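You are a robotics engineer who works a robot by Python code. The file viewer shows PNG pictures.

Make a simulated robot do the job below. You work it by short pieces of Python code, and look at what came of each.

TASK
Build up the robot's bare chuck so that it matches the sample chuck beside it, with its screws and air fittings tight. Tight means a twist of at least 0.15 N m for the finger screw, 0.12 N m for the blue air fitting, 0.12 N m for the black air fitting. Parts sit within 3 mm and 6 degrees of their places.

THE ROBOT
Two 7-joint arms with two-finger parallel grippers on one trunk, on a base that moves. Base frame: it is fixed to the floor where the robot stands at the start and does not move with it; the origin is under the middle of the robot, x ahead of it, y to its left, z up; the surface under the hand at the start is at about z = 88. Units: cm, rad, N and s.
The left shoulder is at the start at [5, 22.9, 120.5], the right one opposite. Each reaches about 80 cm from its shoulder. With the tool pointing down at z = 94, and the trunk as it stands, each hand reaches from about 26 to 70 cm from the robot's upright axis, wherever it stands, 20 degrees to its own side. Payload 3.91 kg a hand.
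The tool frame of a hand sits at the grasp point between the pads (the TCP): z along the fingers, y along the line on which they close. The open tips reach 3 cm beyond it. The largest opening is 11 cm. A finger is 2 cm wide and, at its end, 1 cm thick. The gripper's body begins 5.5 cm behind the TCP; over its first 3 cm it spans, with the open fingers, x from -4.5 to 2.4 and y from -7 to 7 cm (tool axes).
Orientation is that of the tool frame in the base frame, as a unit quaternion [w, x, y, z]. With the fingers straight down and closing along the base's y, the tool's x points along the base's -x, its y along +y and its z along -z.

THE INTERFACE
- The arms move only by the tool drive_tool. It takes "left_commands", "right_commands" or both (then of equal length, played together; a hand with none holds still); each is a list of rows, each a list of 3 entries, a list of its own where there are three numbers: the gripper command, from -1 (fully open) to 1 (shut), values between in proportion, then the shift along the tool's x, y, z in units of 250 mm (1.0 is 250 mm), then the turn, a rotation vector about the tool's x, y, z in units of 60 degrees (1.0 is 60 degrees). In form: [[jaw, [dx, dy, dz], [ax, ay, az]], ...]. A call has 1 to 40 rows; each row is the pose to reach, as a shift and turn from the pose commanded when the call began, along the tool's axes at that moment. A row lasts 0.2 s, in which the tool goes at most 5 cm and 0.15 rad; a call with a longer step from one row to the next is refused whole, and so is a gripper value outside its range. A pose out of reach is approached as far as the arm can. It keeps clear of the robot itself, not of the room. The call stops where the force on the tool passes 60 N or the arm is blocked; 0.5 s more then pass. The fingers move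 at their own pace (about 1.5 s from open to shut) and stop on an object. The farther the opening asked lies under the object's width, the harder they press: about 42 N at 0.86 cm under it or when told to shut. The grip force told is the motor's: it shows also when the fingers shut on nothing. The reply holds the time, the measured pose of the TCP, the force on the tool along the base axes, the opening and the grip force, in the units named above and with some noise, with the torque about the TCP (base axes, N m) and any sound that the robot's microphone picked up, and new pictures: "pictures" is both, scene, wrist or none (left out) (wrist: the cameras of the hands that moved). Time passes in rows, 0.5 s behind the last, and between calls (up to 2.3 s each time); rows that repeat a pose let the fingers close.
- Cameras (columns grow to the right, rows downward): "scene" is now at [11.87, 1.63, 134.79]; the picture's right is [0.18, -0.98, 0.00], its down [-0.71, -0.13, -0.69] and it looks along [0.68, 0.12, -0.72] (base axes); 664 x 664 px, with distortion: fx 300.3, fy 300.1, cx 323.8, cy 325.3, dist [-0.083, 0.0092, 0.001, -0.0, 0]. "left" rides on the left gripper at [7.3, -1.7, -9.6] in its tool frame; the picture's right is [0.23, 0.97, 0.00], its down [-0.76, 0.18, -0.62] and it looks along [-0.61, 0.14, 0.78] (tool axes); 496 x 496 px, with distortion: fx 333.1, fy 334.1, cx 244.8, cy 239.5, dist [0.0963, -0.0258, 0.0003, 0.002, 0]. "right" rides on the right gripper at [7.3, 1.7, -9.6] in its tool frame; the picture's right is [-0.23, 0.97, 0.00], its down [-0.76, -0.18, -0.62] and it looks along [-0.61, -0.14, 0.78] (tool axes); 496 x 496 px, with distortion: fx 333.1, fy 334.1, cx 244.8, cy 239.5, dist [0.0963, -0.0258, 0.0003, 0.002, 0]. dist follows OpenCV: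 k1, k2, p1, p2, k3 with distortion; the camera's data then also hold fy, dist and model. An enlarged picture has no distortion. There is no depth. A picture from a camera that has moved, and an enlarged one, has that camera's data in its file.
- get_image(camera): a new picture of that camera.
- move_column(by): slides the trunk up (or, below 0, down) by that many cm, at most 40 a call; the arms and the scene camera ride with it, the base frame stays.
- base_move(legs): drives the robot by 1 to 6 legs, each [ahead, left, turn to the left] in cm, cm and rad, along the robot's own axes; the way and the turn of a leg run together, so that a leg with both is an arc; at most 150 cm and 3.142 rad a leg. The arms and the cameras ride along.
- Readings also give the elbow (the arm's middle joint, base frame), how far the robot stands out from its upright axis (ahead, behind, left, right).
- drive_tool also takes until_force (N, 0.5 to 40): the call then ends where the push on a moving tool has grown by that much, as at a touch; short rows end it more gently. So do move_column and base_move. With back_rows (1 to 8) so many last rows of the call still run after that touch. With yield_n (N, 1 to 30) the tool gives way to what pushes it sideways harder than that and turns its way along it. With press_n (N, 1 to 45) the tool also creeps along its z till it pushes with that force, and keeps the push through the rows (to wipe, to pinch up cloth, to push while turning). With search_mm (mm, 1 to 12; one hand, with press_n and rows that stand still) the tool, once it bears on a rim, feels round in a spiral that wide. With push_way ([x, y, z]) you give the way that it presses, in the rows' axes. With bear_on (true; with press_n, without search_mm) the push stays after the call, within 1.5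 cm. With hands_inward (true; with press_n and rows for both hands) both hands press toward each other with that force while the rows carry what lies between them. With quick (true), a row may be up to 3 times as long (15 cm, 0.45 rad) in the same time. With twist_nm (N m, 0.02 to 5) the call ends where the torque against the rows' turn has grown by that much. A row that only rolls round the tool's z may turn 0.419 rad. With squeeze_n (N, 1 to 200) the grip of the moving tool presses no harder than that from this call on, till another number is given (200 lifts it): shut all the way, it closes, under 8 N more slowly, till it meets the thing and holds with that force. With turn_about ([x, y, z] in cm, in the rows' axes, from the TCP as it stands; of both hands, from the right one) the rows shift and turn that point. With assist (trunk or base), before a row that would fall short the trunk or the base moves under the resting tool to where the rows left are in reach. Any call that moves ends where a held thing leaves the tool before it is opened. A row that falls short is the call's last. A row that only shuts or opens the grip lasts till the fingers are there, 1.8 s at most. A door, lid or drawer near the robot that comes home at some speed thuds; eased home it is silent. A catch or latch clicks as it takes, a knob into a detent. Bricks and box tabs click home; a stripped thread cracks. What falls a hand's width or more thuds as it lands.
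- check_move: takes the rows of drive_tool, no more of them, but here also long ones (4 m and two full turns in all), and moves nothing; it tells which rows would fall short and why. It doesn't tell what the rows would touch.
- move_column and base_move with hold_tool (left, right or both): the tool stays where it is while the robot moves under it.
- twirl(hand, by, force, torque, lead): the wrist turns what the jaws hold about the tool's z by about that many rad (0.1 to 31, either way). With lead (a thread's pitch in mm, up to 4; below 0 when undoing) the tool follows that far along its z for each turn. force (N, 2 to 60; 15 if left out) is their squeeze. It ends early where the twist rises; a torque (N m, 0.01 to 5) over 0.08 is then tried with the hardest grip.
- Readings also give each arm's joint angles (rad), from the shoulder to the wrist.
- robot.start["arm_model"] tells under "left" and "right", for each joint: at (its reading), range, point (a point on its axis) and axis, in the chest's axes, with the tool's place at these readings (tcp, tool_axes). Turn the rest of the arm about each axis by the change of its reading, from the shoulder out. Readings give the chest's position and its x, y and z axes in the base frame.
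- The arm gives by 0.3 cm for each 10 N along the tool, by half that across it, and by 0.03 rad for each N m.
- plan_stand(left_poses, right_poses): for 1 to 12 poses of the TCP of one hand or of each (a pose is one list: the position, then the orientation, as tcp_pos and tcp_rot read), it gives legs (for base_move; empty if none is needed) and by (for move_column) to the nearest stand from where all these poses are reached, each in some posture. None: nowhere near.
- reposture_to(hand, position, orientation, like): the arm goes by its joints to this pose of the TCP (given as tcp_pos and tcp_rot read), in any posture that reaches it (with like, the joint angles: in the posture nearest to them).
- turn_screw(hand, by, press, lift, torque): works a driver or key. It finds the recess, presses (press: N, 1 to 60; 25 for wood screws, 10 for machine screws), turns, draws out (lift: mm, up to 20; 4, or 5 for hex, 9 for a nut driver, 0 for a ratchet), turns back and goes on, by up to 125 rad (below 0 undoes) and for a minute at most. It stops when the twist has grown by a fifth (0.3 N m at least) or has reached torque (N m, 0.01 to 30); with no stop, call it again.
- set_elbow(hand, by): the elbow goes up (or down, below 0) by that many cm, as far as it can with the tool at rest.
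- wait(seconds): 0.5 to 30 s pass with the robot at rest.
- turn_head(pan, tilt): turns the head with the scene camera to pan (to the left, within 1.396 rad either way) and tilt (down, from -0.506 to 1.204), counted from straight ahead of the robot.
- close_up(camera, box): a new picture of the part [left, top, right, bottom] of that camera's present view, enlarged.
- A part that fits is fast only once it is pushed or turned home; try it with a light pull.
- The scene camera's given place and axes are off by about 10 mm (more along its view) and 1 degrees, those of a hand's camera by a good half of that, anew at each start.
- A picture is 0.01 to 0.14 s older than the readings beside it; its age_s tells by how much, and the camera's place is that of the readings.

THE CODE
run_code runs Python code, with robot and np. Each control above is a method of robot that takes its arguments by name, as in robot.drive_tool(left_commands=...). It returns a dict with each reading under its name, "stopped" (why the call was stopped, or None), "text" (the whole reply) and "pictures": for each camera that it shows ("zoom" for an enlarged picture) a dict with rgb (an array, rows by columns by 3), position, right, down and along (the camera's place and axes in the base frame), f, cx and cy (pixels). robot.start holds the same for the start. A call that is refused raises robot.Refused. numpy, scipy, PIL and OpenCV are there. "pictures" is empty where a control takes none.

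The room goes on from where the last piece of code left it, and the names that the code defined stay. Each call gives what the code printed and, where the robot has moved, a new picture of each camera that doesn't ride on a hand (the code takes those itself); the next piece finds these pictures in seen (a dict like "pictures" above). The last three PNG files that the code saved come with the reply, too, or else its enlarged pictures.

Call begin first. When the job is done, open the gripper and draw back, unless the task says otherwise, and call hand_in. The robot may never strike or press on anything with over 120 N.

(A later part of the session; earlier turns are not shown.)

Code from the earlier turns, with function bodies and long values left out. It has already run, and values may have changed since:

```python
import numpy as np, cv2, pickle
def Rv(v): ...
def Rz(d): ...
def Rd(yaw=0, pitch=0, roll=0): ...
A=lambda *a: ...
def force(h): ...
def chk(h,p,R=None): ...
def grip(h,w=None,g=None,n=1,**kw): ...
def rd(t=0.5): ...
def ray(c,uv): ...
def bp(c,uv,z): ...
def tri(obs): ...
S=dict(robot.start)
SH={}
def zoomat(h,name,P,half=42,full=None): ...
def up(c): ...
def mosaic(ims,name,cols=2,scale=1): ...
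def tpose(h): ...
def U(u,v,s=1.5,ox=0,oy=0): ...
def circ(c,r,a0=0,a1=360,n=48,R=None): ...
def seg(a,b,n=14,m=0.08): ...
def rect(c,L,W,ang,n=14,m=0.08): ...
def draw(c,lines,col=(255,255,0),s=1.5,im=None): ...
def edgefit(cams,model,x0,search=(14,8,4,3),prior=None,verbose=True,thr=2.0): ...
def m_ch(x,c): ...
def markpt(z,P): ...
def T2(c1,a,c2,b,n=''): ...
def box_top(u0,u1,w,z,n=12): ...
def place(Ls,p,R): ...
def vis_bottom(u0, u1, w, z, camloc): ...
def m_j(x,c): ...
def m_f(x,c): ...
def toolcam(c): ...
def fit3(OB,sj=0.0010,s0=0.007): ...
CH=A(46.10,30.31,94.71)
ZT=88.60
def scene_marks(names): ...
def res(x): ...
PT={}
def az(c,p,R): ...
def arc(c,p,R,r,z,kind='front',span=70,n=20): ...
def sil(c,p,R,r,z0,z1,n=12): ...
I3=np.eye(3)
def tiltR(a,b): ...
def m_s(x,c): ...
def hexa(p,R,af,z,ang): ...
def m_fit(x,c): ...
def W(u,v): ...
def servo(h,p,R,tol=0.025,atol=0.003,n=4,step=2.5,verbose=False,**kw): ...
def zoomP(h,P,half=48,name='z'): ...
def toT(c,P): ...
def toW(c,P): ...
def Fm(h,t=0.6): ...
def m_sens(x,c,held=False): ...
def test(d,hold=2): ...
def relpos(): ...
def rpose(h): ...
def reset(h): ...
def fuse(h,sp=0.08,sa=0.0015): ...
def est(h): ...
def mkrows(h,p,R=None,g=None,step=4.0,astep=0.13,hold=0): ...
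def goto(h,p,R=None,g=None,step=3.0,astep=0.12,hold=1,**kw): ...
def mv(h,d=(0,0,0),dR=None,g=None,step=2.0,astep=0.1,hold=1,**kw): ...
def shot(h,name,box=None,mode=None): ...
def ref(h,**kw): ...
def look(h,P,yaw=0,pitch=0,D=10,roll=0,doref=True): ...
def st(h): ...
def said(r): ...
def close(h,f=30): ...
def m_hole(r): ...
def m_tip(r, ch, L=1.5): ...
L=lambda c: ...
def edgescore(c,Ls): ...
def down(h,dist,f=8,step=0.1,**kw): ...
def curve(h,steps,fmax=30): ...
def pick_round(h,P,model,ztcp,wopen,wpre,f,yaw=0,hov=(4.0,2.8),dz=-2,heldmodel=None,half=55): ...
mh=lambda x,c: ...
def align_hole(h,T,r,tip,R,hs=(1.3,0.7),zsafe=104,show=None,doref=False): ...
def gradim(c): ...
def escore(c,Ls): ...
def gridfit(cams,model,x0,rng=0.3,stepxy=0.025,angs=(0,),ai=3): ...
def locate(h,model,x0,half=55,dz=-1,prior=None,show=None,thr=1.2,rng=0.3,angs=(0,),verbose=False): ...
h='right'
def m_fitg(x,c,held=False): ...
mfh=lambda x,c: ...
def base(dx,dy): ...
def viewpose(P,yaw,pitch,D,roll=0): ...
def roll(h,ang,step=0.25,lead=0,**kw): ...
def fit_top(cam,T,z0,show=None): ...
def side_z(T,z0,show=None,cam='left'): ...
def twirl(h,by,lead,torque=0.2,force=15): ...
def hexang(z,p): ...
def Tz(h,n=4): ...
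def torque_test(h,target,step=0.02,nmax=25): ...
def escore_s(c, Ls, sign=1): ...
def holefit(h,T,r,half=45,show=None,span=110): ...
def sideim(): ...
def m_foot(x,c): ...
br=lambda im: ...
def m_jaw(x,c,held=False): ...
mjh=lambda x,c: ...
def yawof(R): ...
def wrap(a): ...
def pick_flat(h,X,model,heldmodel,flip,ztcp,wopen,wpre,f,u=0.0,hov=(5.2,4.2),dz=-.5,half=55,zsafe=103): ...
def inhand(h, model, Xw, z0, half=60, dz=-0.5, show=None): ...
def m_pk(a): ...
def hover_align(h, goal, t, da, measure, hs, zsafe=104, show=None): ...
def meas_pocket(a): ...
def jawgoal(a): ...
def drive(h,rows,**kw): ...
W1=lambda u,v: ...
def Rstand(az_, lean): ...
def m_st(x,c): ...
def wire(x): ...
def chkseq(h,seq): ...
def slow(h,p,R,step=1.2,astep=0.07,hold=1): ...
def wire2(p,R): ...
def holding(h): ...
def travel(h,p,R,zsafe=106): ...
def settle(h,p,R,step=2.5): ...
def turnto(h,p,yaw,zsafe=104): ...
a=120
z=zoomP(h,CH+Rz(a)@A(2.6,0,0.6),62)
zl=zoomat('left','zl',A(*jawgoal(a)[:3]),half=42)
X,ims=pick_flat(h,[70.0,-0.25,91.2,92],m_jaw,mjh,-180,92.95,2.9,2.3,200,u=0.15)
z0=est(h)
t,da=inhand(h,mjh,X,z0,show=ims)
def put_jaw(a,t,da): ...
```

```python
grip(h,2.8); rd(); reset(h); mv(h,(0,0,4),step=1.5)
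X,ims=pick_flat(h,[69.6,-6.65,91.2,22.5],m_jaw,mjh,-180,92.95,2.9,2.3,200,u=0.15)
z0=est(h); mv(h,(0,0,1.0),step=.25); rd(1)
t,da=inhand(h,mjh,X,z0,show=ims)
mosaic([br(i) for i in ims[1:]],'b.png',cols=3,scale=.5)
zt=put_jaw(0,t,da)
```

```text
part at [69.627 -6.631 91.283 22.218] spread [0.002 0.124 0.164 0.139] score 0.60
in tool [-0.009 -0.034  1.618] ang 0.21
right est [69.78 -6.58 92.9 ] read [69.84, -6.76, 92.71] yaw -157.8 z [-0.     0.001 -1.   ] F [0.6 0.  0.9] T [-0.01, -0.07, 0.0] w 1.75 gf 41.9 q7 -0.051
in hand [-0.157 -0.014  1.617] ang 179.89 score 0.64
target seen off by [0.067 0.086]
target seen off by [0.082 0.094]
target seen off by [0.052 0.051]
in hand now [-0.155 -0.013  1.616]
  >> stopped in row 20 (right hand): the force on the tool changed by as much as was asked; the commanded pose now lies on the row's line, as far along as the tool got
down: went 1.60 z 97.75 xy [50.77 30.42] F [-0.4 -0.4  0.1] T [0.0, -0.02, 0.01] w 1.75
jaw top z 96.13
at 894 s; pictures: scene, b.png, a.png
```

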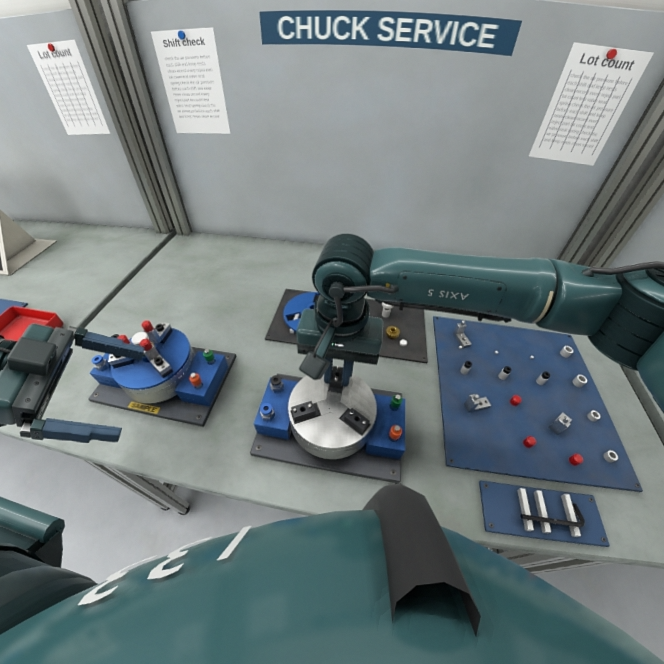

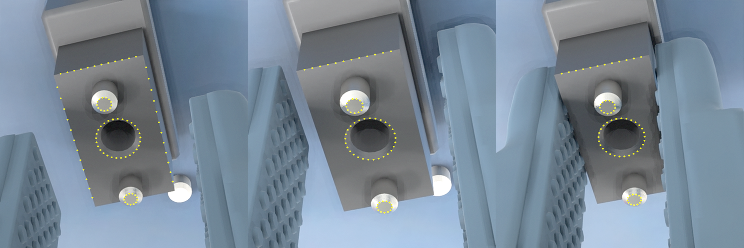

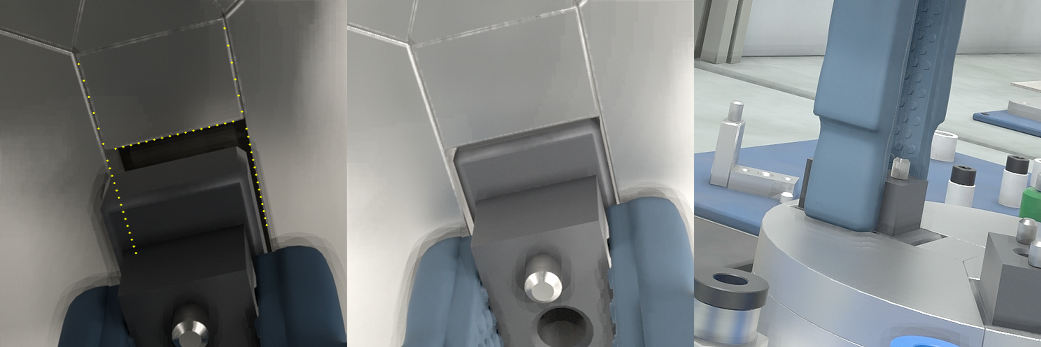

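```python
grip(h,2.8); rd(); reset(h); mv(h,(0,0,5),step=1.5); grip(h,11)
JP={}
look(h,CH+A(0,0,1.5),0,-8,D=14); c=shot(h,'f'); za={a:zoomat(h,'z',A(*jawgoal(a)[:3]),half=45,full=c) for a in (0,120,240)}
look(h,CH+A(0,0,1.5),55,12,D=14); c=shot(h,'f'); zb={a:zoomat(h,'z',A(*jawgoal(a)[:3]),half=45,full=c) for a in (0,120,240)}
for a in (0,120,240):
    x,s=gridfit([za[a],zb[a]],m_jaw,jawgoal(a),rng=.15); JP[a]=edgefit([za[a],zb[a]],m_jaw,x,search=(4,3,2),thr=1); print(a,(Rz(-a)@(JP[a][:3]-CH)).round(3),wrap(JP[a][3]-a-180).round(2))
travel(h,A(46,0,108),Rd(0))
goto('left',A(40,58,114),Rd(-30,10)); goto('left',A(52,44,112),Rd(0))
CV=[]
for P_,yaw,pit in [(A(70.3,37.5,90.5),0,0),(A(70.3,37.5,90.5),-40,25)]:
    if look('left',P_,yaw,pit,D=14): c=shot('left','f'); CV.append(zoomat('left','z',P_,half=110,full=c))
mosaic([up(z) for z in CV],'a.png',scale=1.5)
```

```text
refine right ['b2', 'c2', 't1', 'b3', 'b4'] shift [-0.04   0.013 -0.066] res 0.017
refine right ['b1', 'c1', 'b3', 'b4'] shift [-0.086  0.03  -0.048] res 0.006
fit [ 50.86   30.348  96.12  180.311] n 186 med 0.49 inl 0.9
0 [4.76  0.038 1.41 ] 0.31
fit [ 43.834  34.434  96.132 300.128] n 186 med 0.37 inl 0.84
120 [ 4.705 -0.1    1.422] 0.13
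fit [ 43.804  26.334  96.135 420.051] n 182 med 0.55 inl 0.84
240 [ 4.591 -0.001  1.425] 0.05
refine left ['c4'] shift [-0.084 -0.129 -0.115] res 0.002
refine left ['c3', 'c4'] shift [ 0.024  0.005 -0.024] res 0.007
at 913 s; pictures: scene, a.png
```

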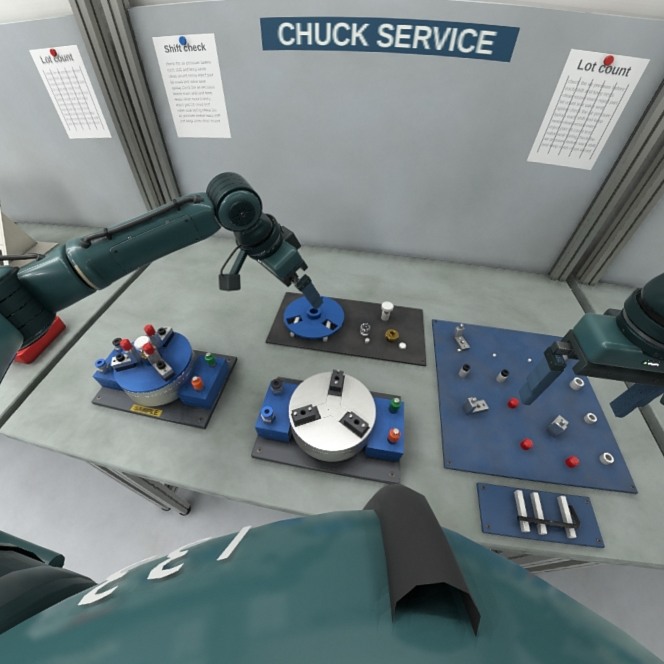

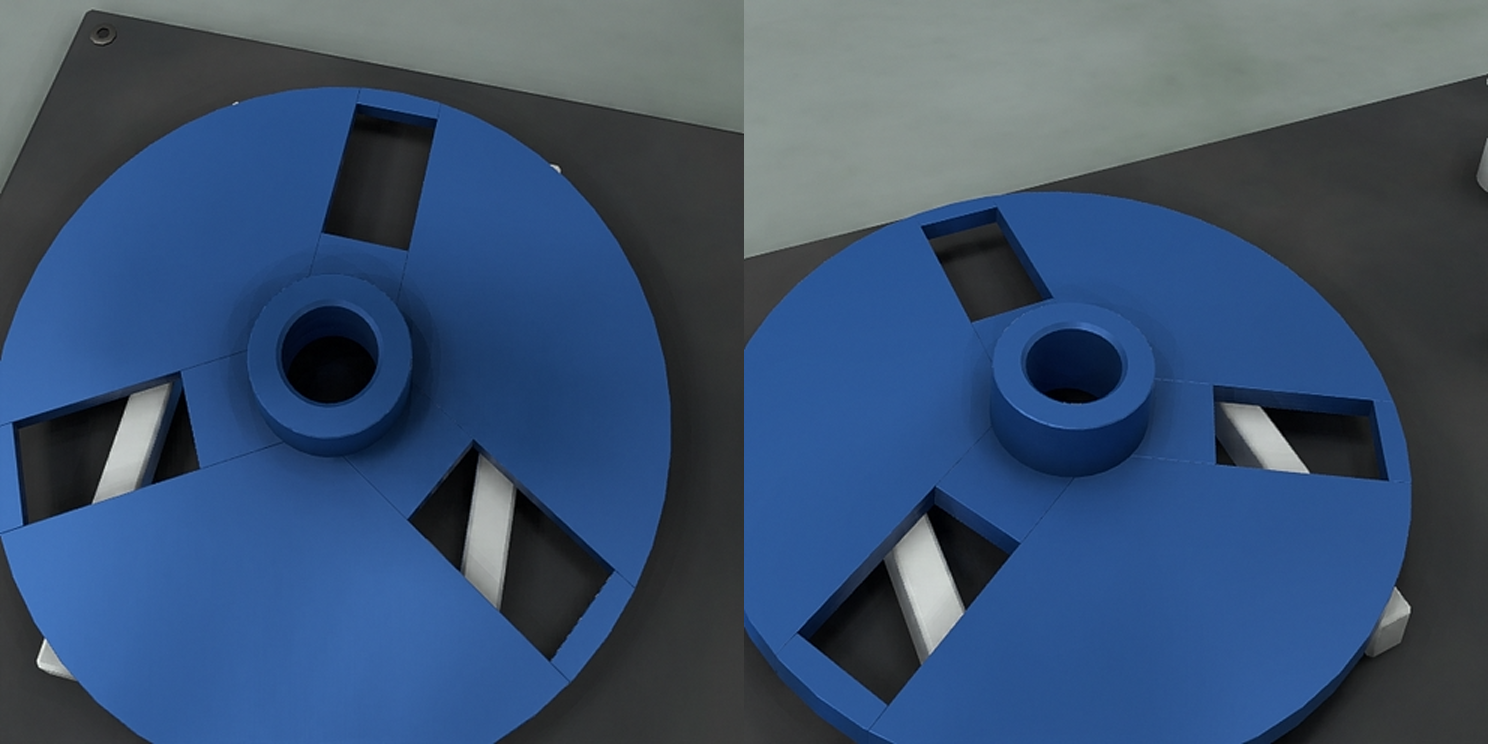

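```python
UU=lambda u,v,ox=0:495-U(u,v,1.5,ox)
z1,z2=CV
q=[tri([(z1,UU(*a)),(z2,UU(*b,744))])[0] for a,b in [((357,102),(921,226)),((438,119),(998,207)),((322,233),(972,323)),((408,251),(1053,299)),((329,353),(1074,362))]]
for p in q: print(p.round(2))
def m_cov(x,c):
    cx,cy,z,ang,r0,r1,W,R,rb,hb,ri=x; L=[]
    for k in range(3):
        a=ang+120*k; L+=rect(A(cx,cy,z)+Rz(a)@A((r0+r1)/2,0,0),r1-r0,W,a)
    p=A(cx,cy,z)
    return L+[arc(c,p,I3,R,0,'back',110,50),arc(c,p,I3,rb,0,'front',70),arc(c,p,I3,rb,hb-.03,'back',80),arc(c,p,I3,ri,hb,'full')]
xc=edgefit(CV,m_cov,[q[4][0],q[4][1],q[0][2],0,q[2][0]-q[4][0],q[0][0]-q[4][0],1.95,6.8,1.5,q[4][2]-q[0][2],.95],search=(8,5,3,2),thr=.8)
v=ray(z2,UU(936,504,744))[0]; o=z2['position']; Pc=A(xc[0],xc[1],xc[2])+Rz(120)@A(xc[4],-xc[6]/2,0); print('window corner',Pc.round(2),'lower',(o+v*((Pc-o)[:2]@v[:2])/(v[:2]@v[:2])).round(2))
mosaic([br(draw(z,m_cov(xc,z),s=1.2))[::-1,::-1] for z in CV],'a.png')
```

```text
[76.88 39.32 90.07]
[76.84 37.36 90.09]
[73.48 39.32 90.08]
[73.49 37.39 90.06]
[70.54 38.37 91.39]
fit [70.565 38.371 90.114  0.004  2.919  6.267  1.954  6.779  1.602  1.208  0.941] n 573 med 0.17 inl 0.96
window corner [69.95 41.39 90.11] lower [69.94 41.35 89.61]
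at 913 s; pictures: a.png
```

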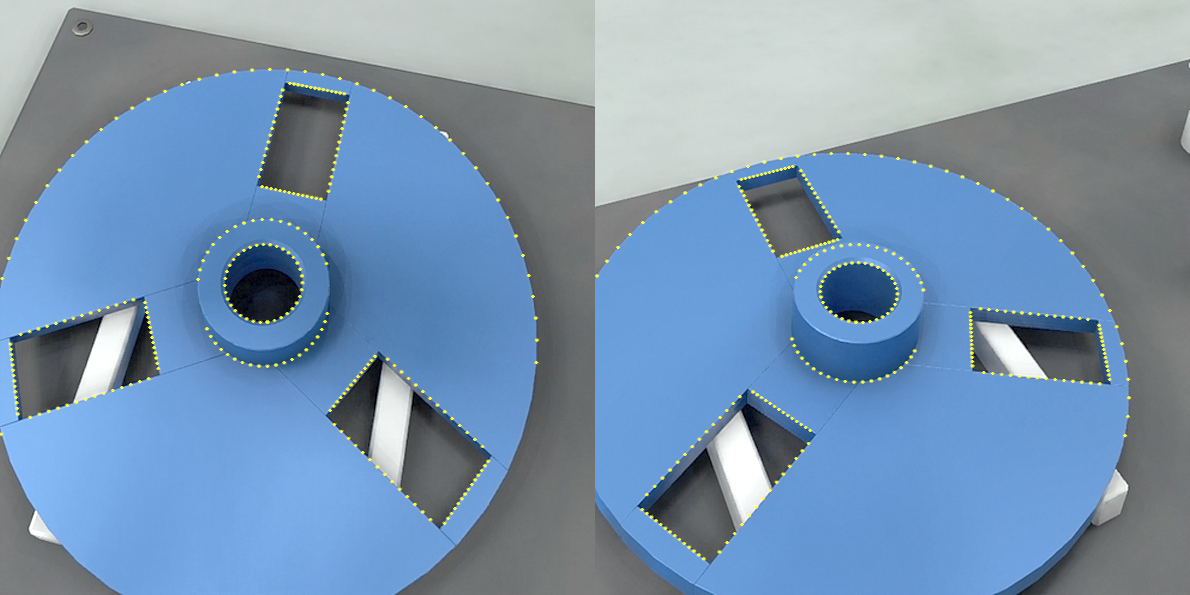

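```python
h='left'
def m_cover(x,c,held=False):
    L=[]
    for k in range(3):
        a=x[3]+120*k; r=rect(A(*x[:3])+Rz(a)@A(4.593,0,0),3.35,1.954,a)
        if not(held and k==0): L+=r
    p=A(*x[:3])
    return L+[arc(c,p,I3,1.6,0,'front',40),arc(c,p,I3,.94,1.2,'full')]
mch=lambda x,c:m_cover(x,c,True)
X,ims=pick_flat(h,[70.565,38.37,90.11,0],m_cover,mch,0,93.2,4.6,3.7,200,u=0,hov=(6.5,5.5),dz=0,half=125,zsafe=101)
z0=est(h); mv(h,(0,0,1.0),step=.25); rd(2)
t,da=inhand(h,mch,X,z0,half=135,dz=0,show=ims); print(Fm(h,2))
mosaic([br(i) for i in ims[2:]],'a.png',cols=2,scale=1)
```

```text
part at [70.678 38.346 90.153 -0.166] spread [0.094 0.03  0.001 0.039] score 0.82
in tool [-0.097 -0.055  3.033] ang 0.37
left est [70.61 38.33 93.19] read [70.49, 38.42, 93.35] yaw -0.2 z [-0.  0. -1.] F [-0.4  0.2  0.9] T [-0.01, 0.0, -0.03] w 3.07 gf 42.2 q7 0.627
in hand [-0.105 -0.021  3.054] ang 0.32 score 0.69
[-0.07 -0.09 -1.86]
at 927 s; pictures: scene, a.png
```

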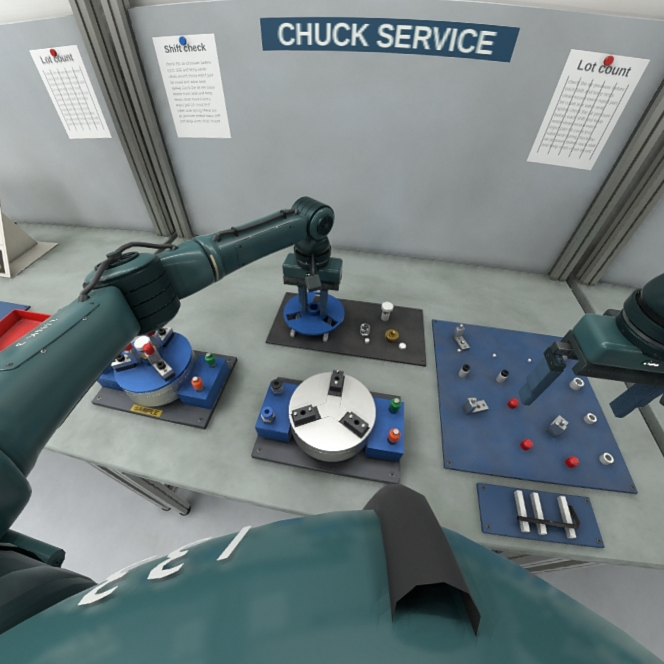

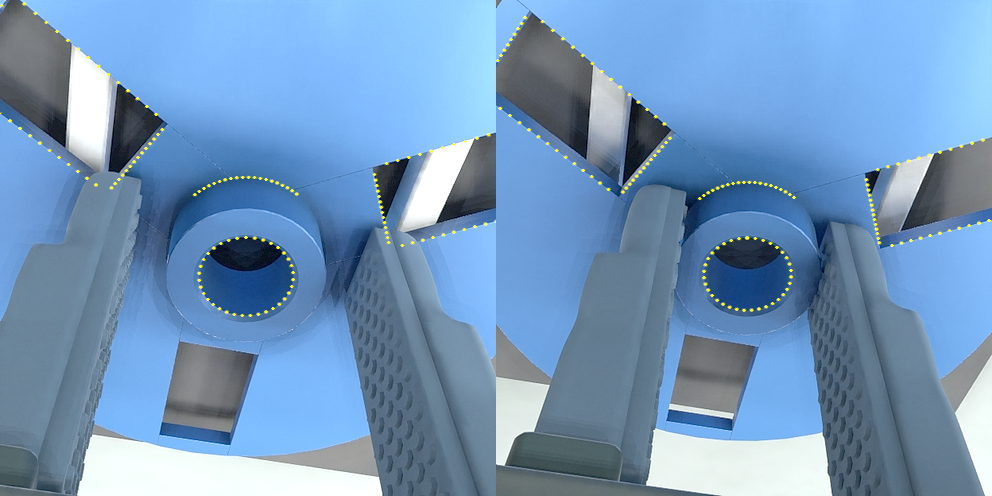

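```python
CH=A(46.16,30.36,94.72)
p,R=viewpose(CH+A(0,0,0),72,60,24); print(chk('right',p,R)); goto('right',p,R,hold=2)
def tparts(c): return toolcam(c)
def m_win(k):
    def m(x,c):
        R=Rv(np.radians([x[4],x[5],0]))@Rz(x[3]+120*k); return place(rect(A(4.593,0,0),3.35,1.954,0),x[:3],R)
    return m
def cover_pose(t,da,show=None):
    p,R=est(h); X0=np.r_[p+R@t,yawof(R)+da,0,0]; c=shot(h,'f'); zs=[]
    for k in range(3):
        z=zoomat(h,'z',X0[:3]+Rz(X0[3]+120*k)@A(4.6,0,0),half=60,full=c); z['k']=k; zs.append(z)
    m=lambda x,c:m_win(c['k'])(x,c)
    x=edgefit(zs,m,X0,search=(6,3,2),thr=1.0)
    if show is not None: show+=[draw(z,m(x,z),s=1) for z in zs]
    return x,zs
turnto(h,CH+A(0,0,8.5),-0.3,zsafe=103); ims=[]
x,zs=cover_pose(t,da,ims); print('in tool',toT(zs[0],x[:3]).round(3),x[3]-yawof(zs[0]['tR']),x[4:]); st(h)
mosaic([br(i) for i in ims],'a.png',cols=3,scale=.8)
```

```text
right hand would fall short: row 6, 7, 8, 9, 10, 11, 12, 13 (row 6: joint 4 at its end (1 is at the shoulder); short by 0.6 cm and 0.07 rad; the last pose is in reach with the trunk moved by 5.0 cm; with assist the robot looks for a place from which the rows are in reach)
  >> right hand out of reach, approached as far as the arm can: row 7 (row 7: joint 4 at its end (1 is at the shoulder); short by 1.0 cm and 0.122 rad)
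  (pose estimate reset [ 3.8  -6.    0.91] [-0.378  0.524 -0.651] )
fit [ 46.248  30.236 100.289  -0.024   0.014  -0.107] n 168 med 0.4 inl 0.92
in tool [-0.101 -0.019  3.036] 0.33282806650647223 [ 0.01392307 -0.10703442]
left est [ 46.15  30.26 103.32] read [46.34, 30.18, 103.47] yaw -0.4 z [-0.001  0.    -1.   ] F [-0.2  0.5 -2.1] T [0.02, -0.04, -0.01] w 3.07 gf 41.8 q7 1.573
at 936 s; pictures: scene, a.png
```

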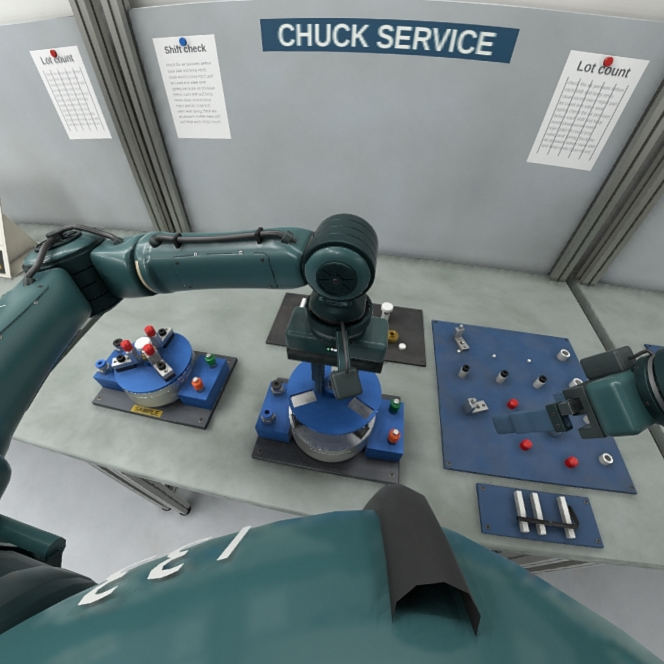

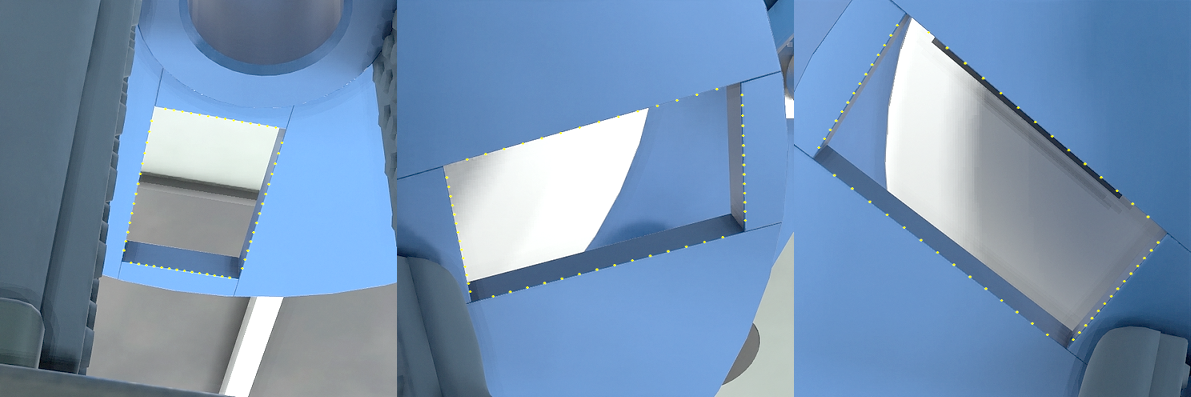

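```python
t=A(-.101,-.019,3.036); da=0.33
p,R=viewpose(CH+A(0,0,0),102,58,24); tx=chk('right',p,R); print(tx)
if 'every row' in tx: goto('right',p,R,hold=2)
Rc=Rd(0.15-da); Pc=lambda off,zt:A(CH[0]+off[0],CH[1]+off[1],zt)-Rc@t
settle(h,Pc((0,0),98.0),Rc); settle(h,Pc((0,0),97.5),Rc)
def jaws_seen(show=None):
    c=shot(h,'f'); zs=[]
    for a in (0,120,240):
        z=zoomat(h,'z',JP[a][:3]+A(0,0,.4),half=56,full=c); z['a']=a; zs.append(z)
    def m(x,c):
        J=JP[c['a']]; p=CH+Rz(x[3])@(J[:3]-CH)+A(x[0],x[1],x[2]); R=Rz(J[3]+x[3])
        return place([circ((1.125,0,.61),.14,n=14),circ((-1.125,0,.61),.14,n=14),circ((0,0,0),.46,n=24)],p,R)
    x,s=gridfit(zs,m,np.zeros(4),rng=.25); x=edgefit(zs,m,x,search=(3,2),verbose=False)
    p,R=zs[0]['tp'],zs[0]['tR']; cw=p+R@t
    if show is not None: show+=[draw(z,m(x,z),s=1) for z in zs]
    print('jaws off',x.round(3),'score %.2f'%s,'cover-jaws',(cw-CH-x[:3]).round(3),'ang %.2f'%(yawof(R)+da-x[3]-0.15)); return x
r=goto(h,Pc((0,0),96.95),Rc,step=.1,until_force=3); ims=[]; x=jaws_seen(ims)
mosaic([br(i) for i in ims],'a.png',cols=3,scale=.9)
```

```text
right hand would fall short: row 4, 5, 6, 7, 8, 9, 10, 11 (row 4: joint 7 at its end (1 is at the shoulder); short by 1.0 cm and 0.14 rad; another posture of the arm reaches the last pose; with assist the robot looks for a place from which the rows are in reach)
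jaws off [ 0.009 -0.043  0.06  -0.114] score 0.63 cover-jaws [-0.032  0.063  2.167] ang 0.17
at 940 s; pictures: scene, a.png
```

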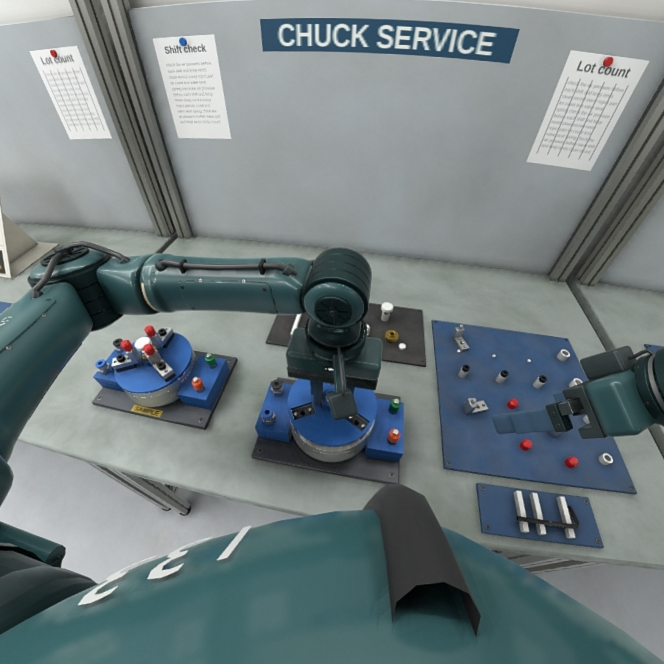

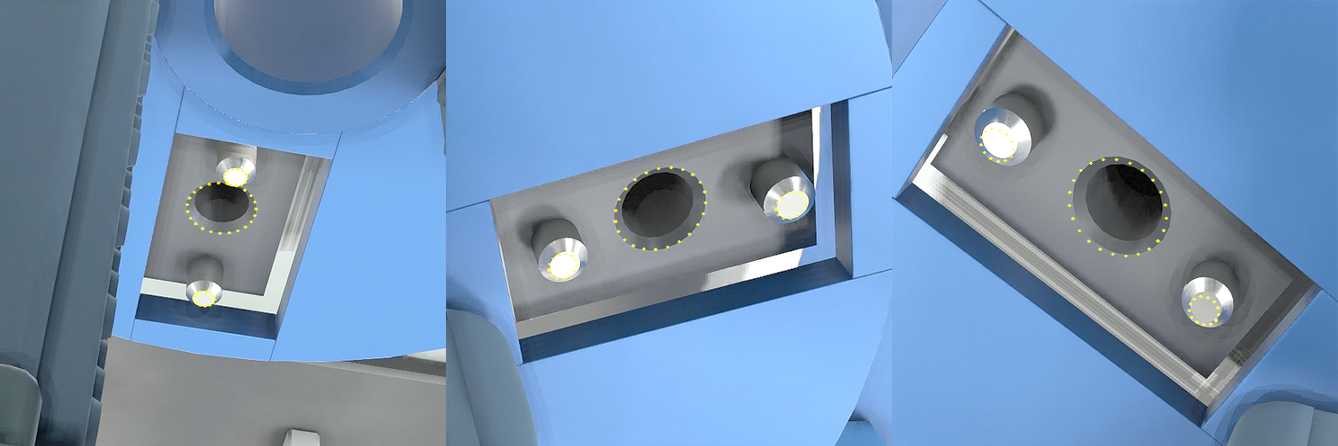

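```python
mv(h,(.025,-.05,0),Rz(-.15),hold=2)
down(h,2.1,f=5,step=.06); print('cover top z %.2f'%(rpose(h)[0][2]-t[2]))
ims=[]; x=jaws_seen(ims); mosaic([br(i) for i in ims],'a.png',cols=3,scale=.9)
```

```text
>> stopped in row 10 (left hand): the force on the tool changed by as much as was asked; the commanded pose now lies on the row's line, as far along as the tool got
down: went 0.36 z 99.82 xy [45.99 30.4 ] F [-0.3 -0.3 -2.1] T [-0.02, -0.02, 0.02] w 3.07
cover top z 96.79
jaws off [-0.1    0.067  0.065 -0.066] score 0.61 cover-jaws [ 0.005 -0.046  1.98 ] ang -0.12
at 943 s; pictures: scene, a.png
```

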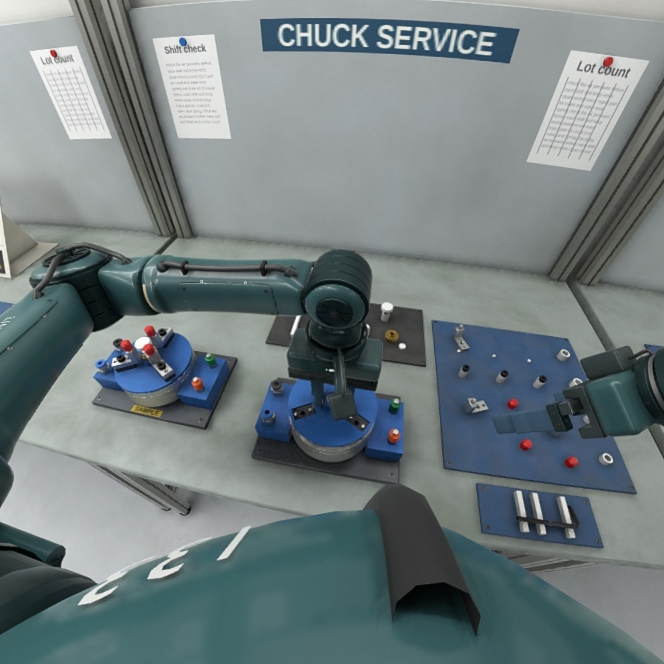

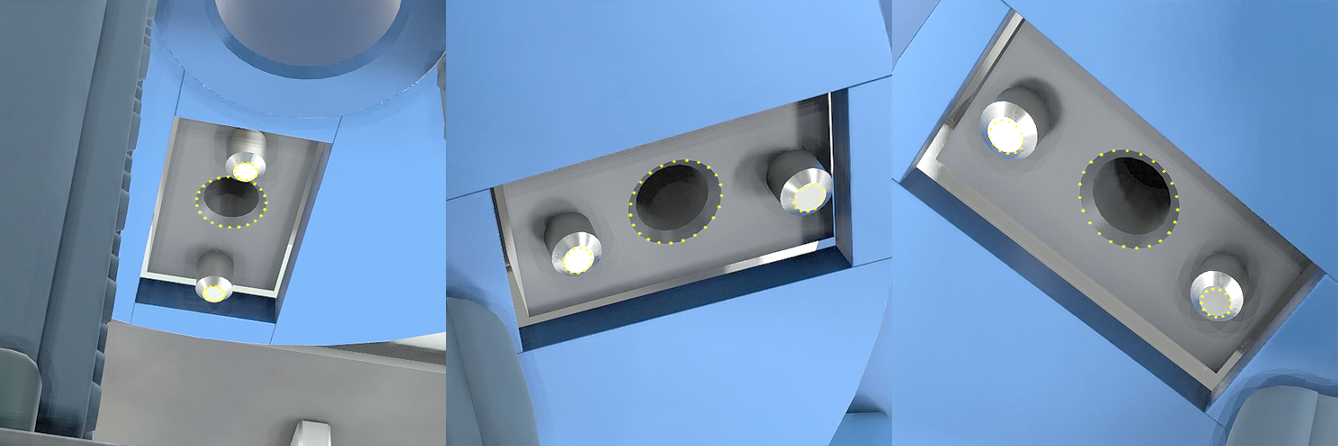

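```python
def rel_cover():
    x=jaws_seen(); p,R=est(h); z=SH['z']; return (z['tp']+z['tR']@t-CH-x[:3]),yawof(z['tR'])+da-x[3]-0.15
o,an=A(.005,-.046,1.98),-.12
for i in range(5):
    mv(h,(-.8*o[0],-.8*o[1],0.02),Rz(-.7*an),hold=1)
    r=down(h,1.9,f=5,step=.06); o,an=rel_cover()
    if o[2]<1.7: break
ims=[]; x=jaws_seen(ims); mosaic([br(i) for i in ims],'a.png',cols=3,scale=.8)
```

```text
>> stopped in row 28 (left hand): the force on the tool changed by as much as was asked; the commanded pose now lies on the row's line, as far along as the tool got
down: went 1.43 z 98.45 xy [45.95 30.31] F [-0.   0.2 -1.5] T [0.09, 0.03, 0.01] w 3.07
jaws off [-0.049 -0.059  0.065  0.127] score 0.48 cover-jaws [-0.06  -0.011  0.65 ] ang -0.17
jaws off [-0.049 -0.059  0.065  0.126] score 0.48 cover-jaws [-0.06  -0.011  0.65 ] ang -0.17
at 951 s; pictures: scene, a.png
```

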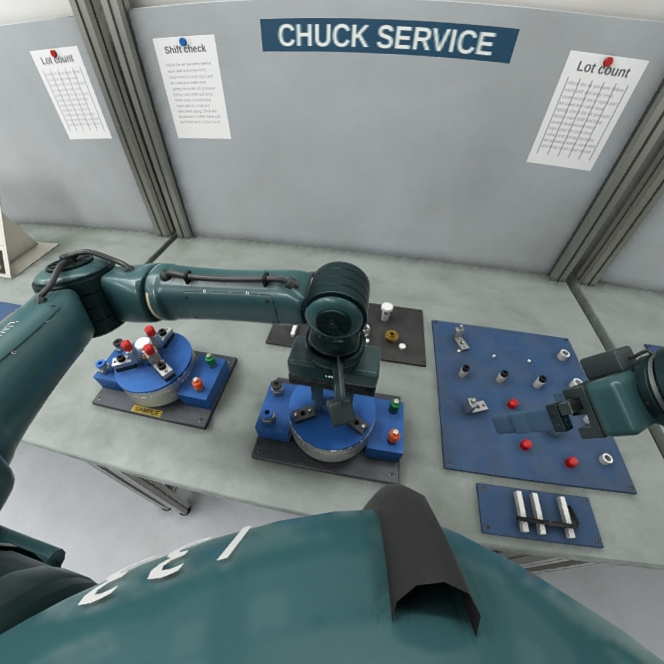

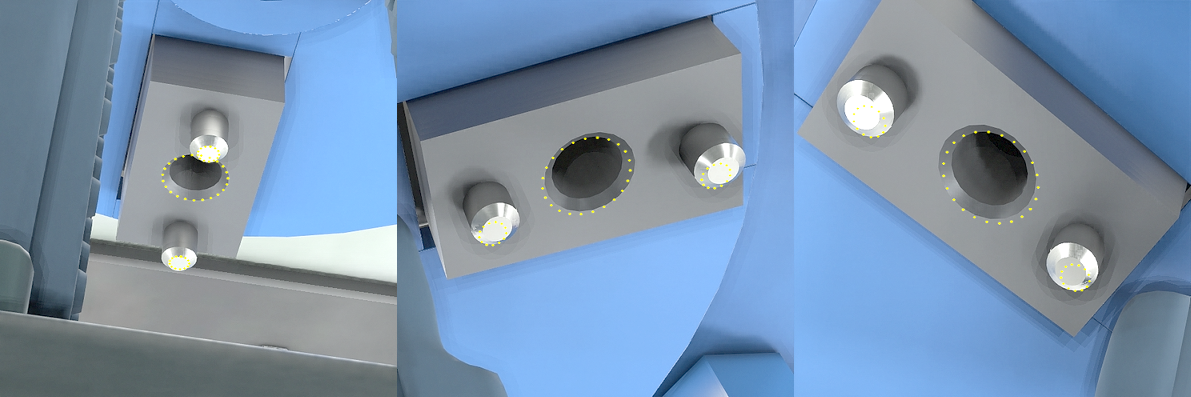

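```python
down(h,.8,f=12,step=.06)
grip(h,3.6); rd(); print(force(h),S['left_grip_width']); reset(h); r=mv(h,(0,0,3),step=.5,until_force=6); mv(h,(0,0,4))
grip(h,11); look(h,CH+A(0,0,0.5),-45,45,D=17); c=shot(h,'f'); z=zoomat(h,'z',CH+A(0,0,.5),half=110,full=c); z2=zoomat(h,'z',CH+A(-4.5,4.5,.3),half=45,full=c)
mosaic([up(z),up(z2)],'a.png',scale=1.2)
```

```text
>> stopped in row 11 (left hand): the force on the tool changed by as much as was asked; the commanded pose now lies on the row's line, as far along as the tool got
down: went 0.05 z 98.40 xy [45.88 30.21] F [ 0.2 -0.1 -0.1] T [0.1, 0.06, -0.06] w 3.07
[-0.9  0.5 -0.1] 3.58
left hand would fall short: row 5, 6, 7, 8, 9 (row 5: joint 4 at its end (1 is at the shoulder); short by 1.0 cm and 0.087 rad; the last pose is in reach with the trunk moved by -25.0 cm; with assist the robot looks for a place from which the rows are in reach)
at 959 s; pictures: scene, a.png
```

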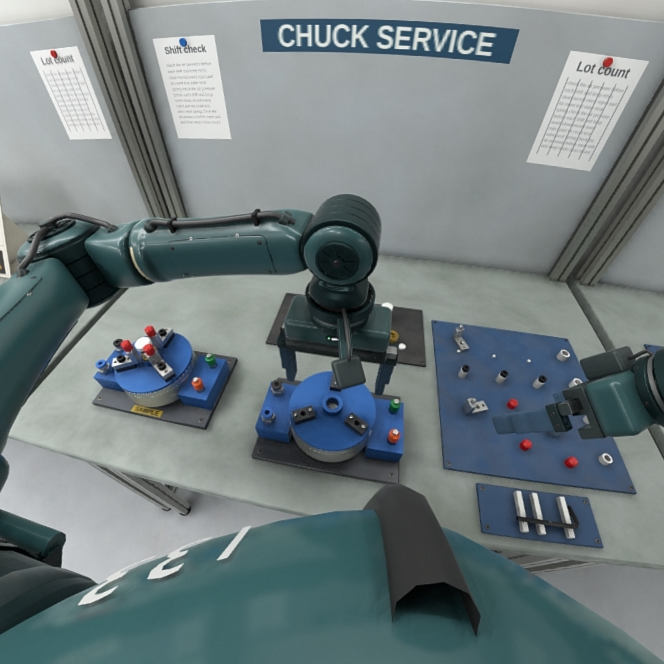

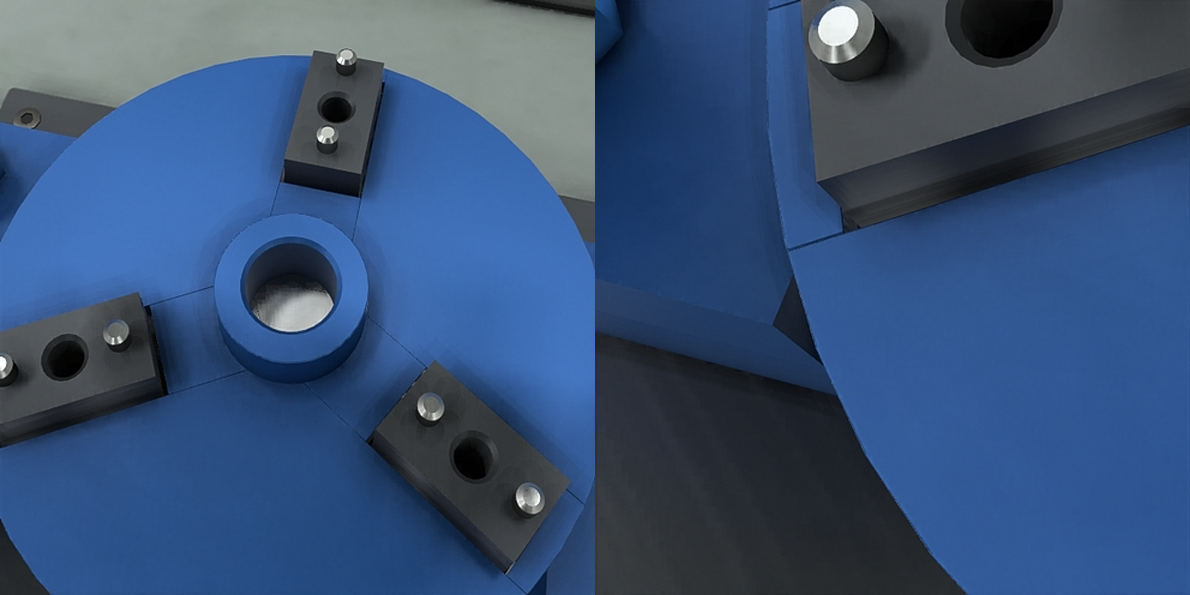

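```python
def two_views(h,views,fn):
    out=[]
    for P_,yaw,pit,D in views:
        if look(h,P_,yaw,pit,D=D): c=shot(h,'f'); out.append(fn(c))
    return out
def grab(c): return dict(cov=zoomat(h,'z',CH+A(0,0,1),half=120,full=c),j={a:zoomat(h,'z',JP[a][:3],half=45,full=c) for a in JP},seam=zoomat(h,'z',CH+A(-3,6,0),half=42,full=c))
V=two_views(h,[(CH+A(0,0,1),0,-8,14),(CH+A(0,0,1),-85,40,16)],grab)
mc=lambda x,c:[arc(c,A(*x[:3]),I3,6.78,0,'back',100,50),arc(c,A(*x[:3]),I3,1.6,0,'front',60),arc(c,A(*x[:3]),I3,1.6,1.17,'back',80),arc(c,A(*x[:3]),I3,.94,1.2,'full')]
COV=edgefit([v['cov'] for v in V],mc,CH+A(0,0,.5),search=(8,4,2),thr=1)
for a in JP:
    zs=[v['j'][a] for v in V]; x,s=gridfit(zs,m_jaw,JP[a],rng=.15); JP[a]=edgefit(zs,m_jaw,x,search=(4,3,2),thr=1)
mosaic([draw(V[-1]['cov'],mc(COV,V[-1]['cov']),s=1)[::-1,::-1],up(V[-1]['seam'])],'a.png',scale=1)
```

```text
refine left ['b1', 'c1', 'b3', 'b4'] shift [-0.095  0.036 -0.034] res 0.007
no marks
fit [46.145 30.297 95.206] n 240 med 0.36 inl 0.93
fit [ 50.868  30.311  96.103 180.214] n 188 med 0.53 inl 0.77
fit [ 43.835  34.395  96.085 299.801] n 185 med 0.9 inl 0.65
fit [ 43.797  26.23   96.114 419.215] n 183 med 0.74 inl 0.86
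at 964 s; pictures: scene, a.png
```

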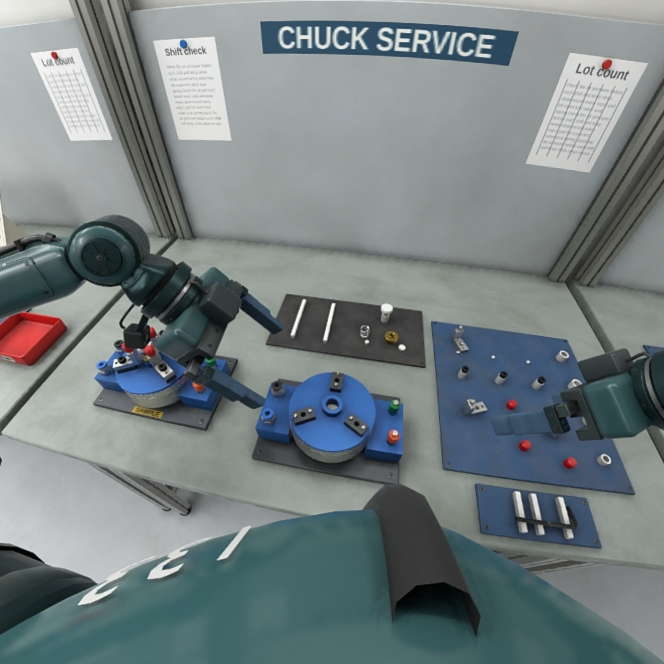

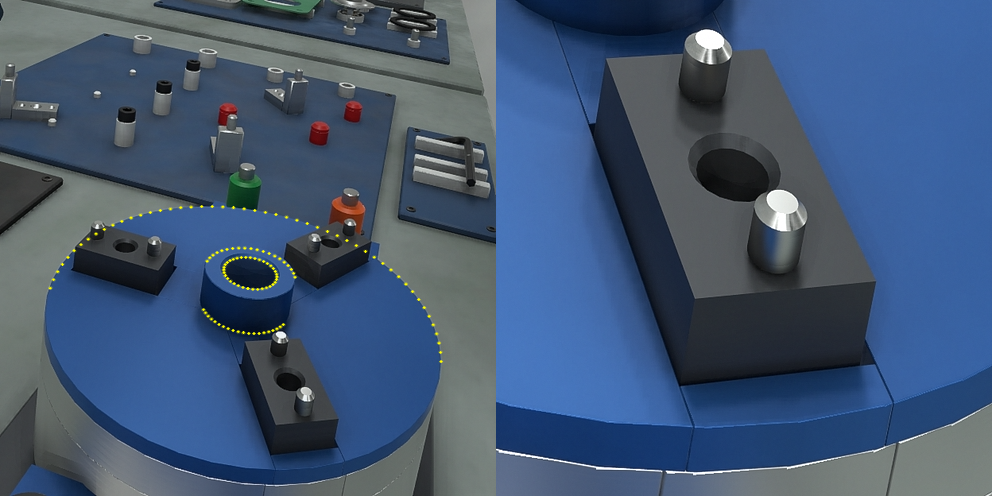

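```python
p,R=viewpose(CH+A(0,0,1.5),-78,58,31); tx=chk('left',p,R); print(tx,p); assert 'every row' in tx; goto('left',p,R,hold=2); VL=(p,R)
c=shot('scene','f')
for n,uv,zz in [('bush',(391,337),90.3),('spring',(365,331),89.8),('plunger',(386,308),93)]: PT[n]=bp(c,uv,zz); print(n,PT[n].round(1))
h='right'; reset(h); goto(h,A(50,4,110),Rd(20,20)); goto(h,A(56,14,108),Rd(10,5))
for n in ('bush','spring','plunger'): print(n,chk(h,A(PT[n][0],PT[n][1],95),Rd(0))[:120])
M=A(70.5,23.5,90.5)
def grab(c): return {n:zoomat(h,'z',PT[n]-A(0,0,1.5 if n=='plunger' else .3),half=45,full=c) for n in ('bush','spring','plunger')}
V=two_views(h,[(M,20,8,13),(M,35,40,16)],grab)
mosaic([up(v[n]) for v in V for n in v],'a.png',cols=3)
```

```text
every row is in reach [ 40.69410748  56.07500253 112.64749719]
bush [67.2 21.  90.3]
spring [68.4 26.6 89.8]
plunger [73.1 22.7 93. ]
bush every row is in reach
spring every row is in reach
plunger every row is in reach
refine right ['c3', 't3'] shift [ 0.058 -0.066  0.044] res 0.007
refine right ['c3', 't3'] shift [ 0.006 -0.091 -0.077] res 0.006
at 973 s; pictures: scene, a.png
```

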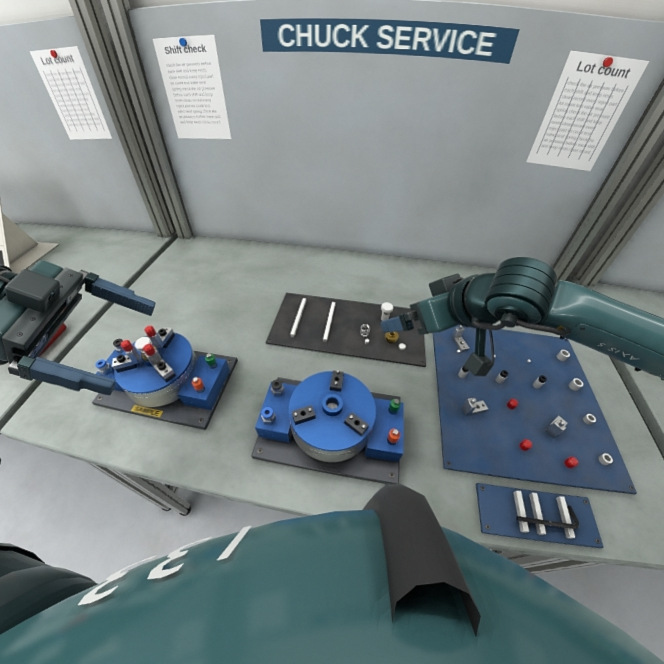

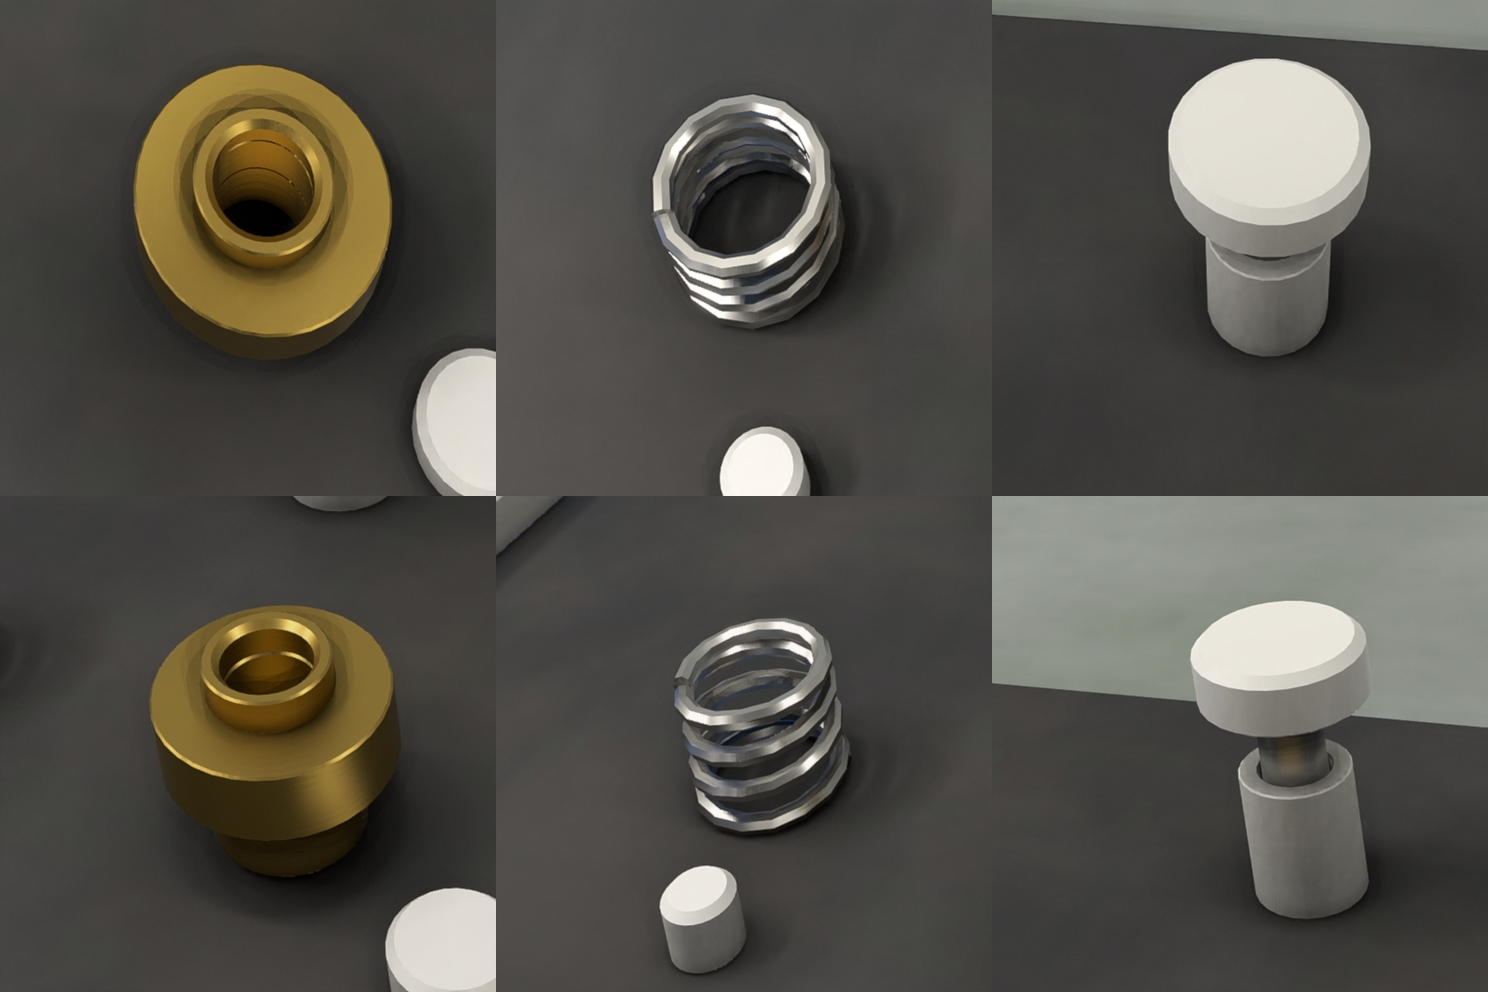

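```python
def Wm(u,v): return (495-(u%496),495-(v%496))
pb=T2(V[0]['bush'],Wm(264,182),V[1]['bush'],Wm(267,660),'bush top')
ps=T2(V[0]['spring'],Wm(742,182),V[1]['spring'],Wm(753,668),'spring top')
pp=T2(V[0]['plunger'],Wm(1269,133),V[1]['plunger'],Wm(1276,638),'plunger top')
def m_b(x,c):
    p=x[:3]; rc,rf,zf1,zf0,rs=x[3:8]
    L=[arc(c,p,I3,rc,-.02,'back',80),arc(c,p,I3,rc,zf1,'front',70),arc(c,p,I3,rf,zf1,'full'),arc(c,p,I3,rf,zf0,'front',65)]
    if c is V[1]['bush']: L+=[arc(c,A(p[0],p[1],ZT),I3,rs,.08,'front',65)]+sil(c,p,I3,rf,zf0,zf1)
    return L
xb=edgefit([v['bush'] for v in V],m_b,[*pb,.68,1.38,-.4,-1.3,.8],search=(12,8,4,2),thr=1)
def m_p(x,c):
    p=x[:3]; rh,zh,rs,rcup,zc=x[3:8]
    L=[arc(c,p,I3,rh-.14,0,'full'),arc(c,p,I3,rh,zh,'front',75),arc(c,p,I3,rcup,zc,'front',70),arc(c,A(p[0],p[1],ZT),I3,rcup,0,'front',70)]+sil(c,p,I3,rh,zh,-.14)+sil(c,p,I3,rcup,ZT-p[2],zc-.5)
    if c is V[1]['plunger']: L+=sil(c,p,I3,rs,zc,zc+.4)
    return L
xp=edgefit([v['plunger'] for v in V],m_p,[*pp,1.3,-.85,.45,.82,-2.3],search=(12,8,4,2),thr=1)
def m_sp(x,c):
    p=A(x[0],x[1],ZT); r,hs=x[2:4]
    return [arc(c,p,I3,r,hs-.1,'back',70),arc(c,p,I3,r,.1,'front',70)]+(sil(c,p,I3,r,.1,hs-.1) if c is V[1]['spring'] else [])
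xs=edgefit([v['spring'] for v in V],m_sp,[ps[0],ps[1],1.0,ps[2]-ZT],search=(12,8,4,2),thr=1)
mosaic([draw(v[n],m(x,v[n]),s=1)[::-1,::-1][40:440,60:440] for v in V for n,m,x in (('bush',m_b,xb),('spring',m_sp,xs),('plunger',m_p,xp))],'a.png',cols=3,scale=.9)
```

```text
bush top [67.742 20.819 90.767] [[-1.6, 1.2], [1.7, -0.9]]
spring top [68.861 26.566 90.355] [[-2.6, 1.9], [2.6, -1.1]]
plunger top [74.19  22.364 92.667] [[-0.8, 0.6], [0.7, -0.4]]
fit [67.74  20.815 90.588  0.732  1.39  -0.169 -0.919  0.843] n 228 med 0.68 inl 0.8
fit [74.205 22.376 92.693  1.304 -0.872  0.514  0.869 -2.132] n 298 med 0.56 inl 0.77
fit [68.877 26.59   1.006  1.733] n 104 med 0.91 inl 0.7
at 973 s; pictures: a.png
```

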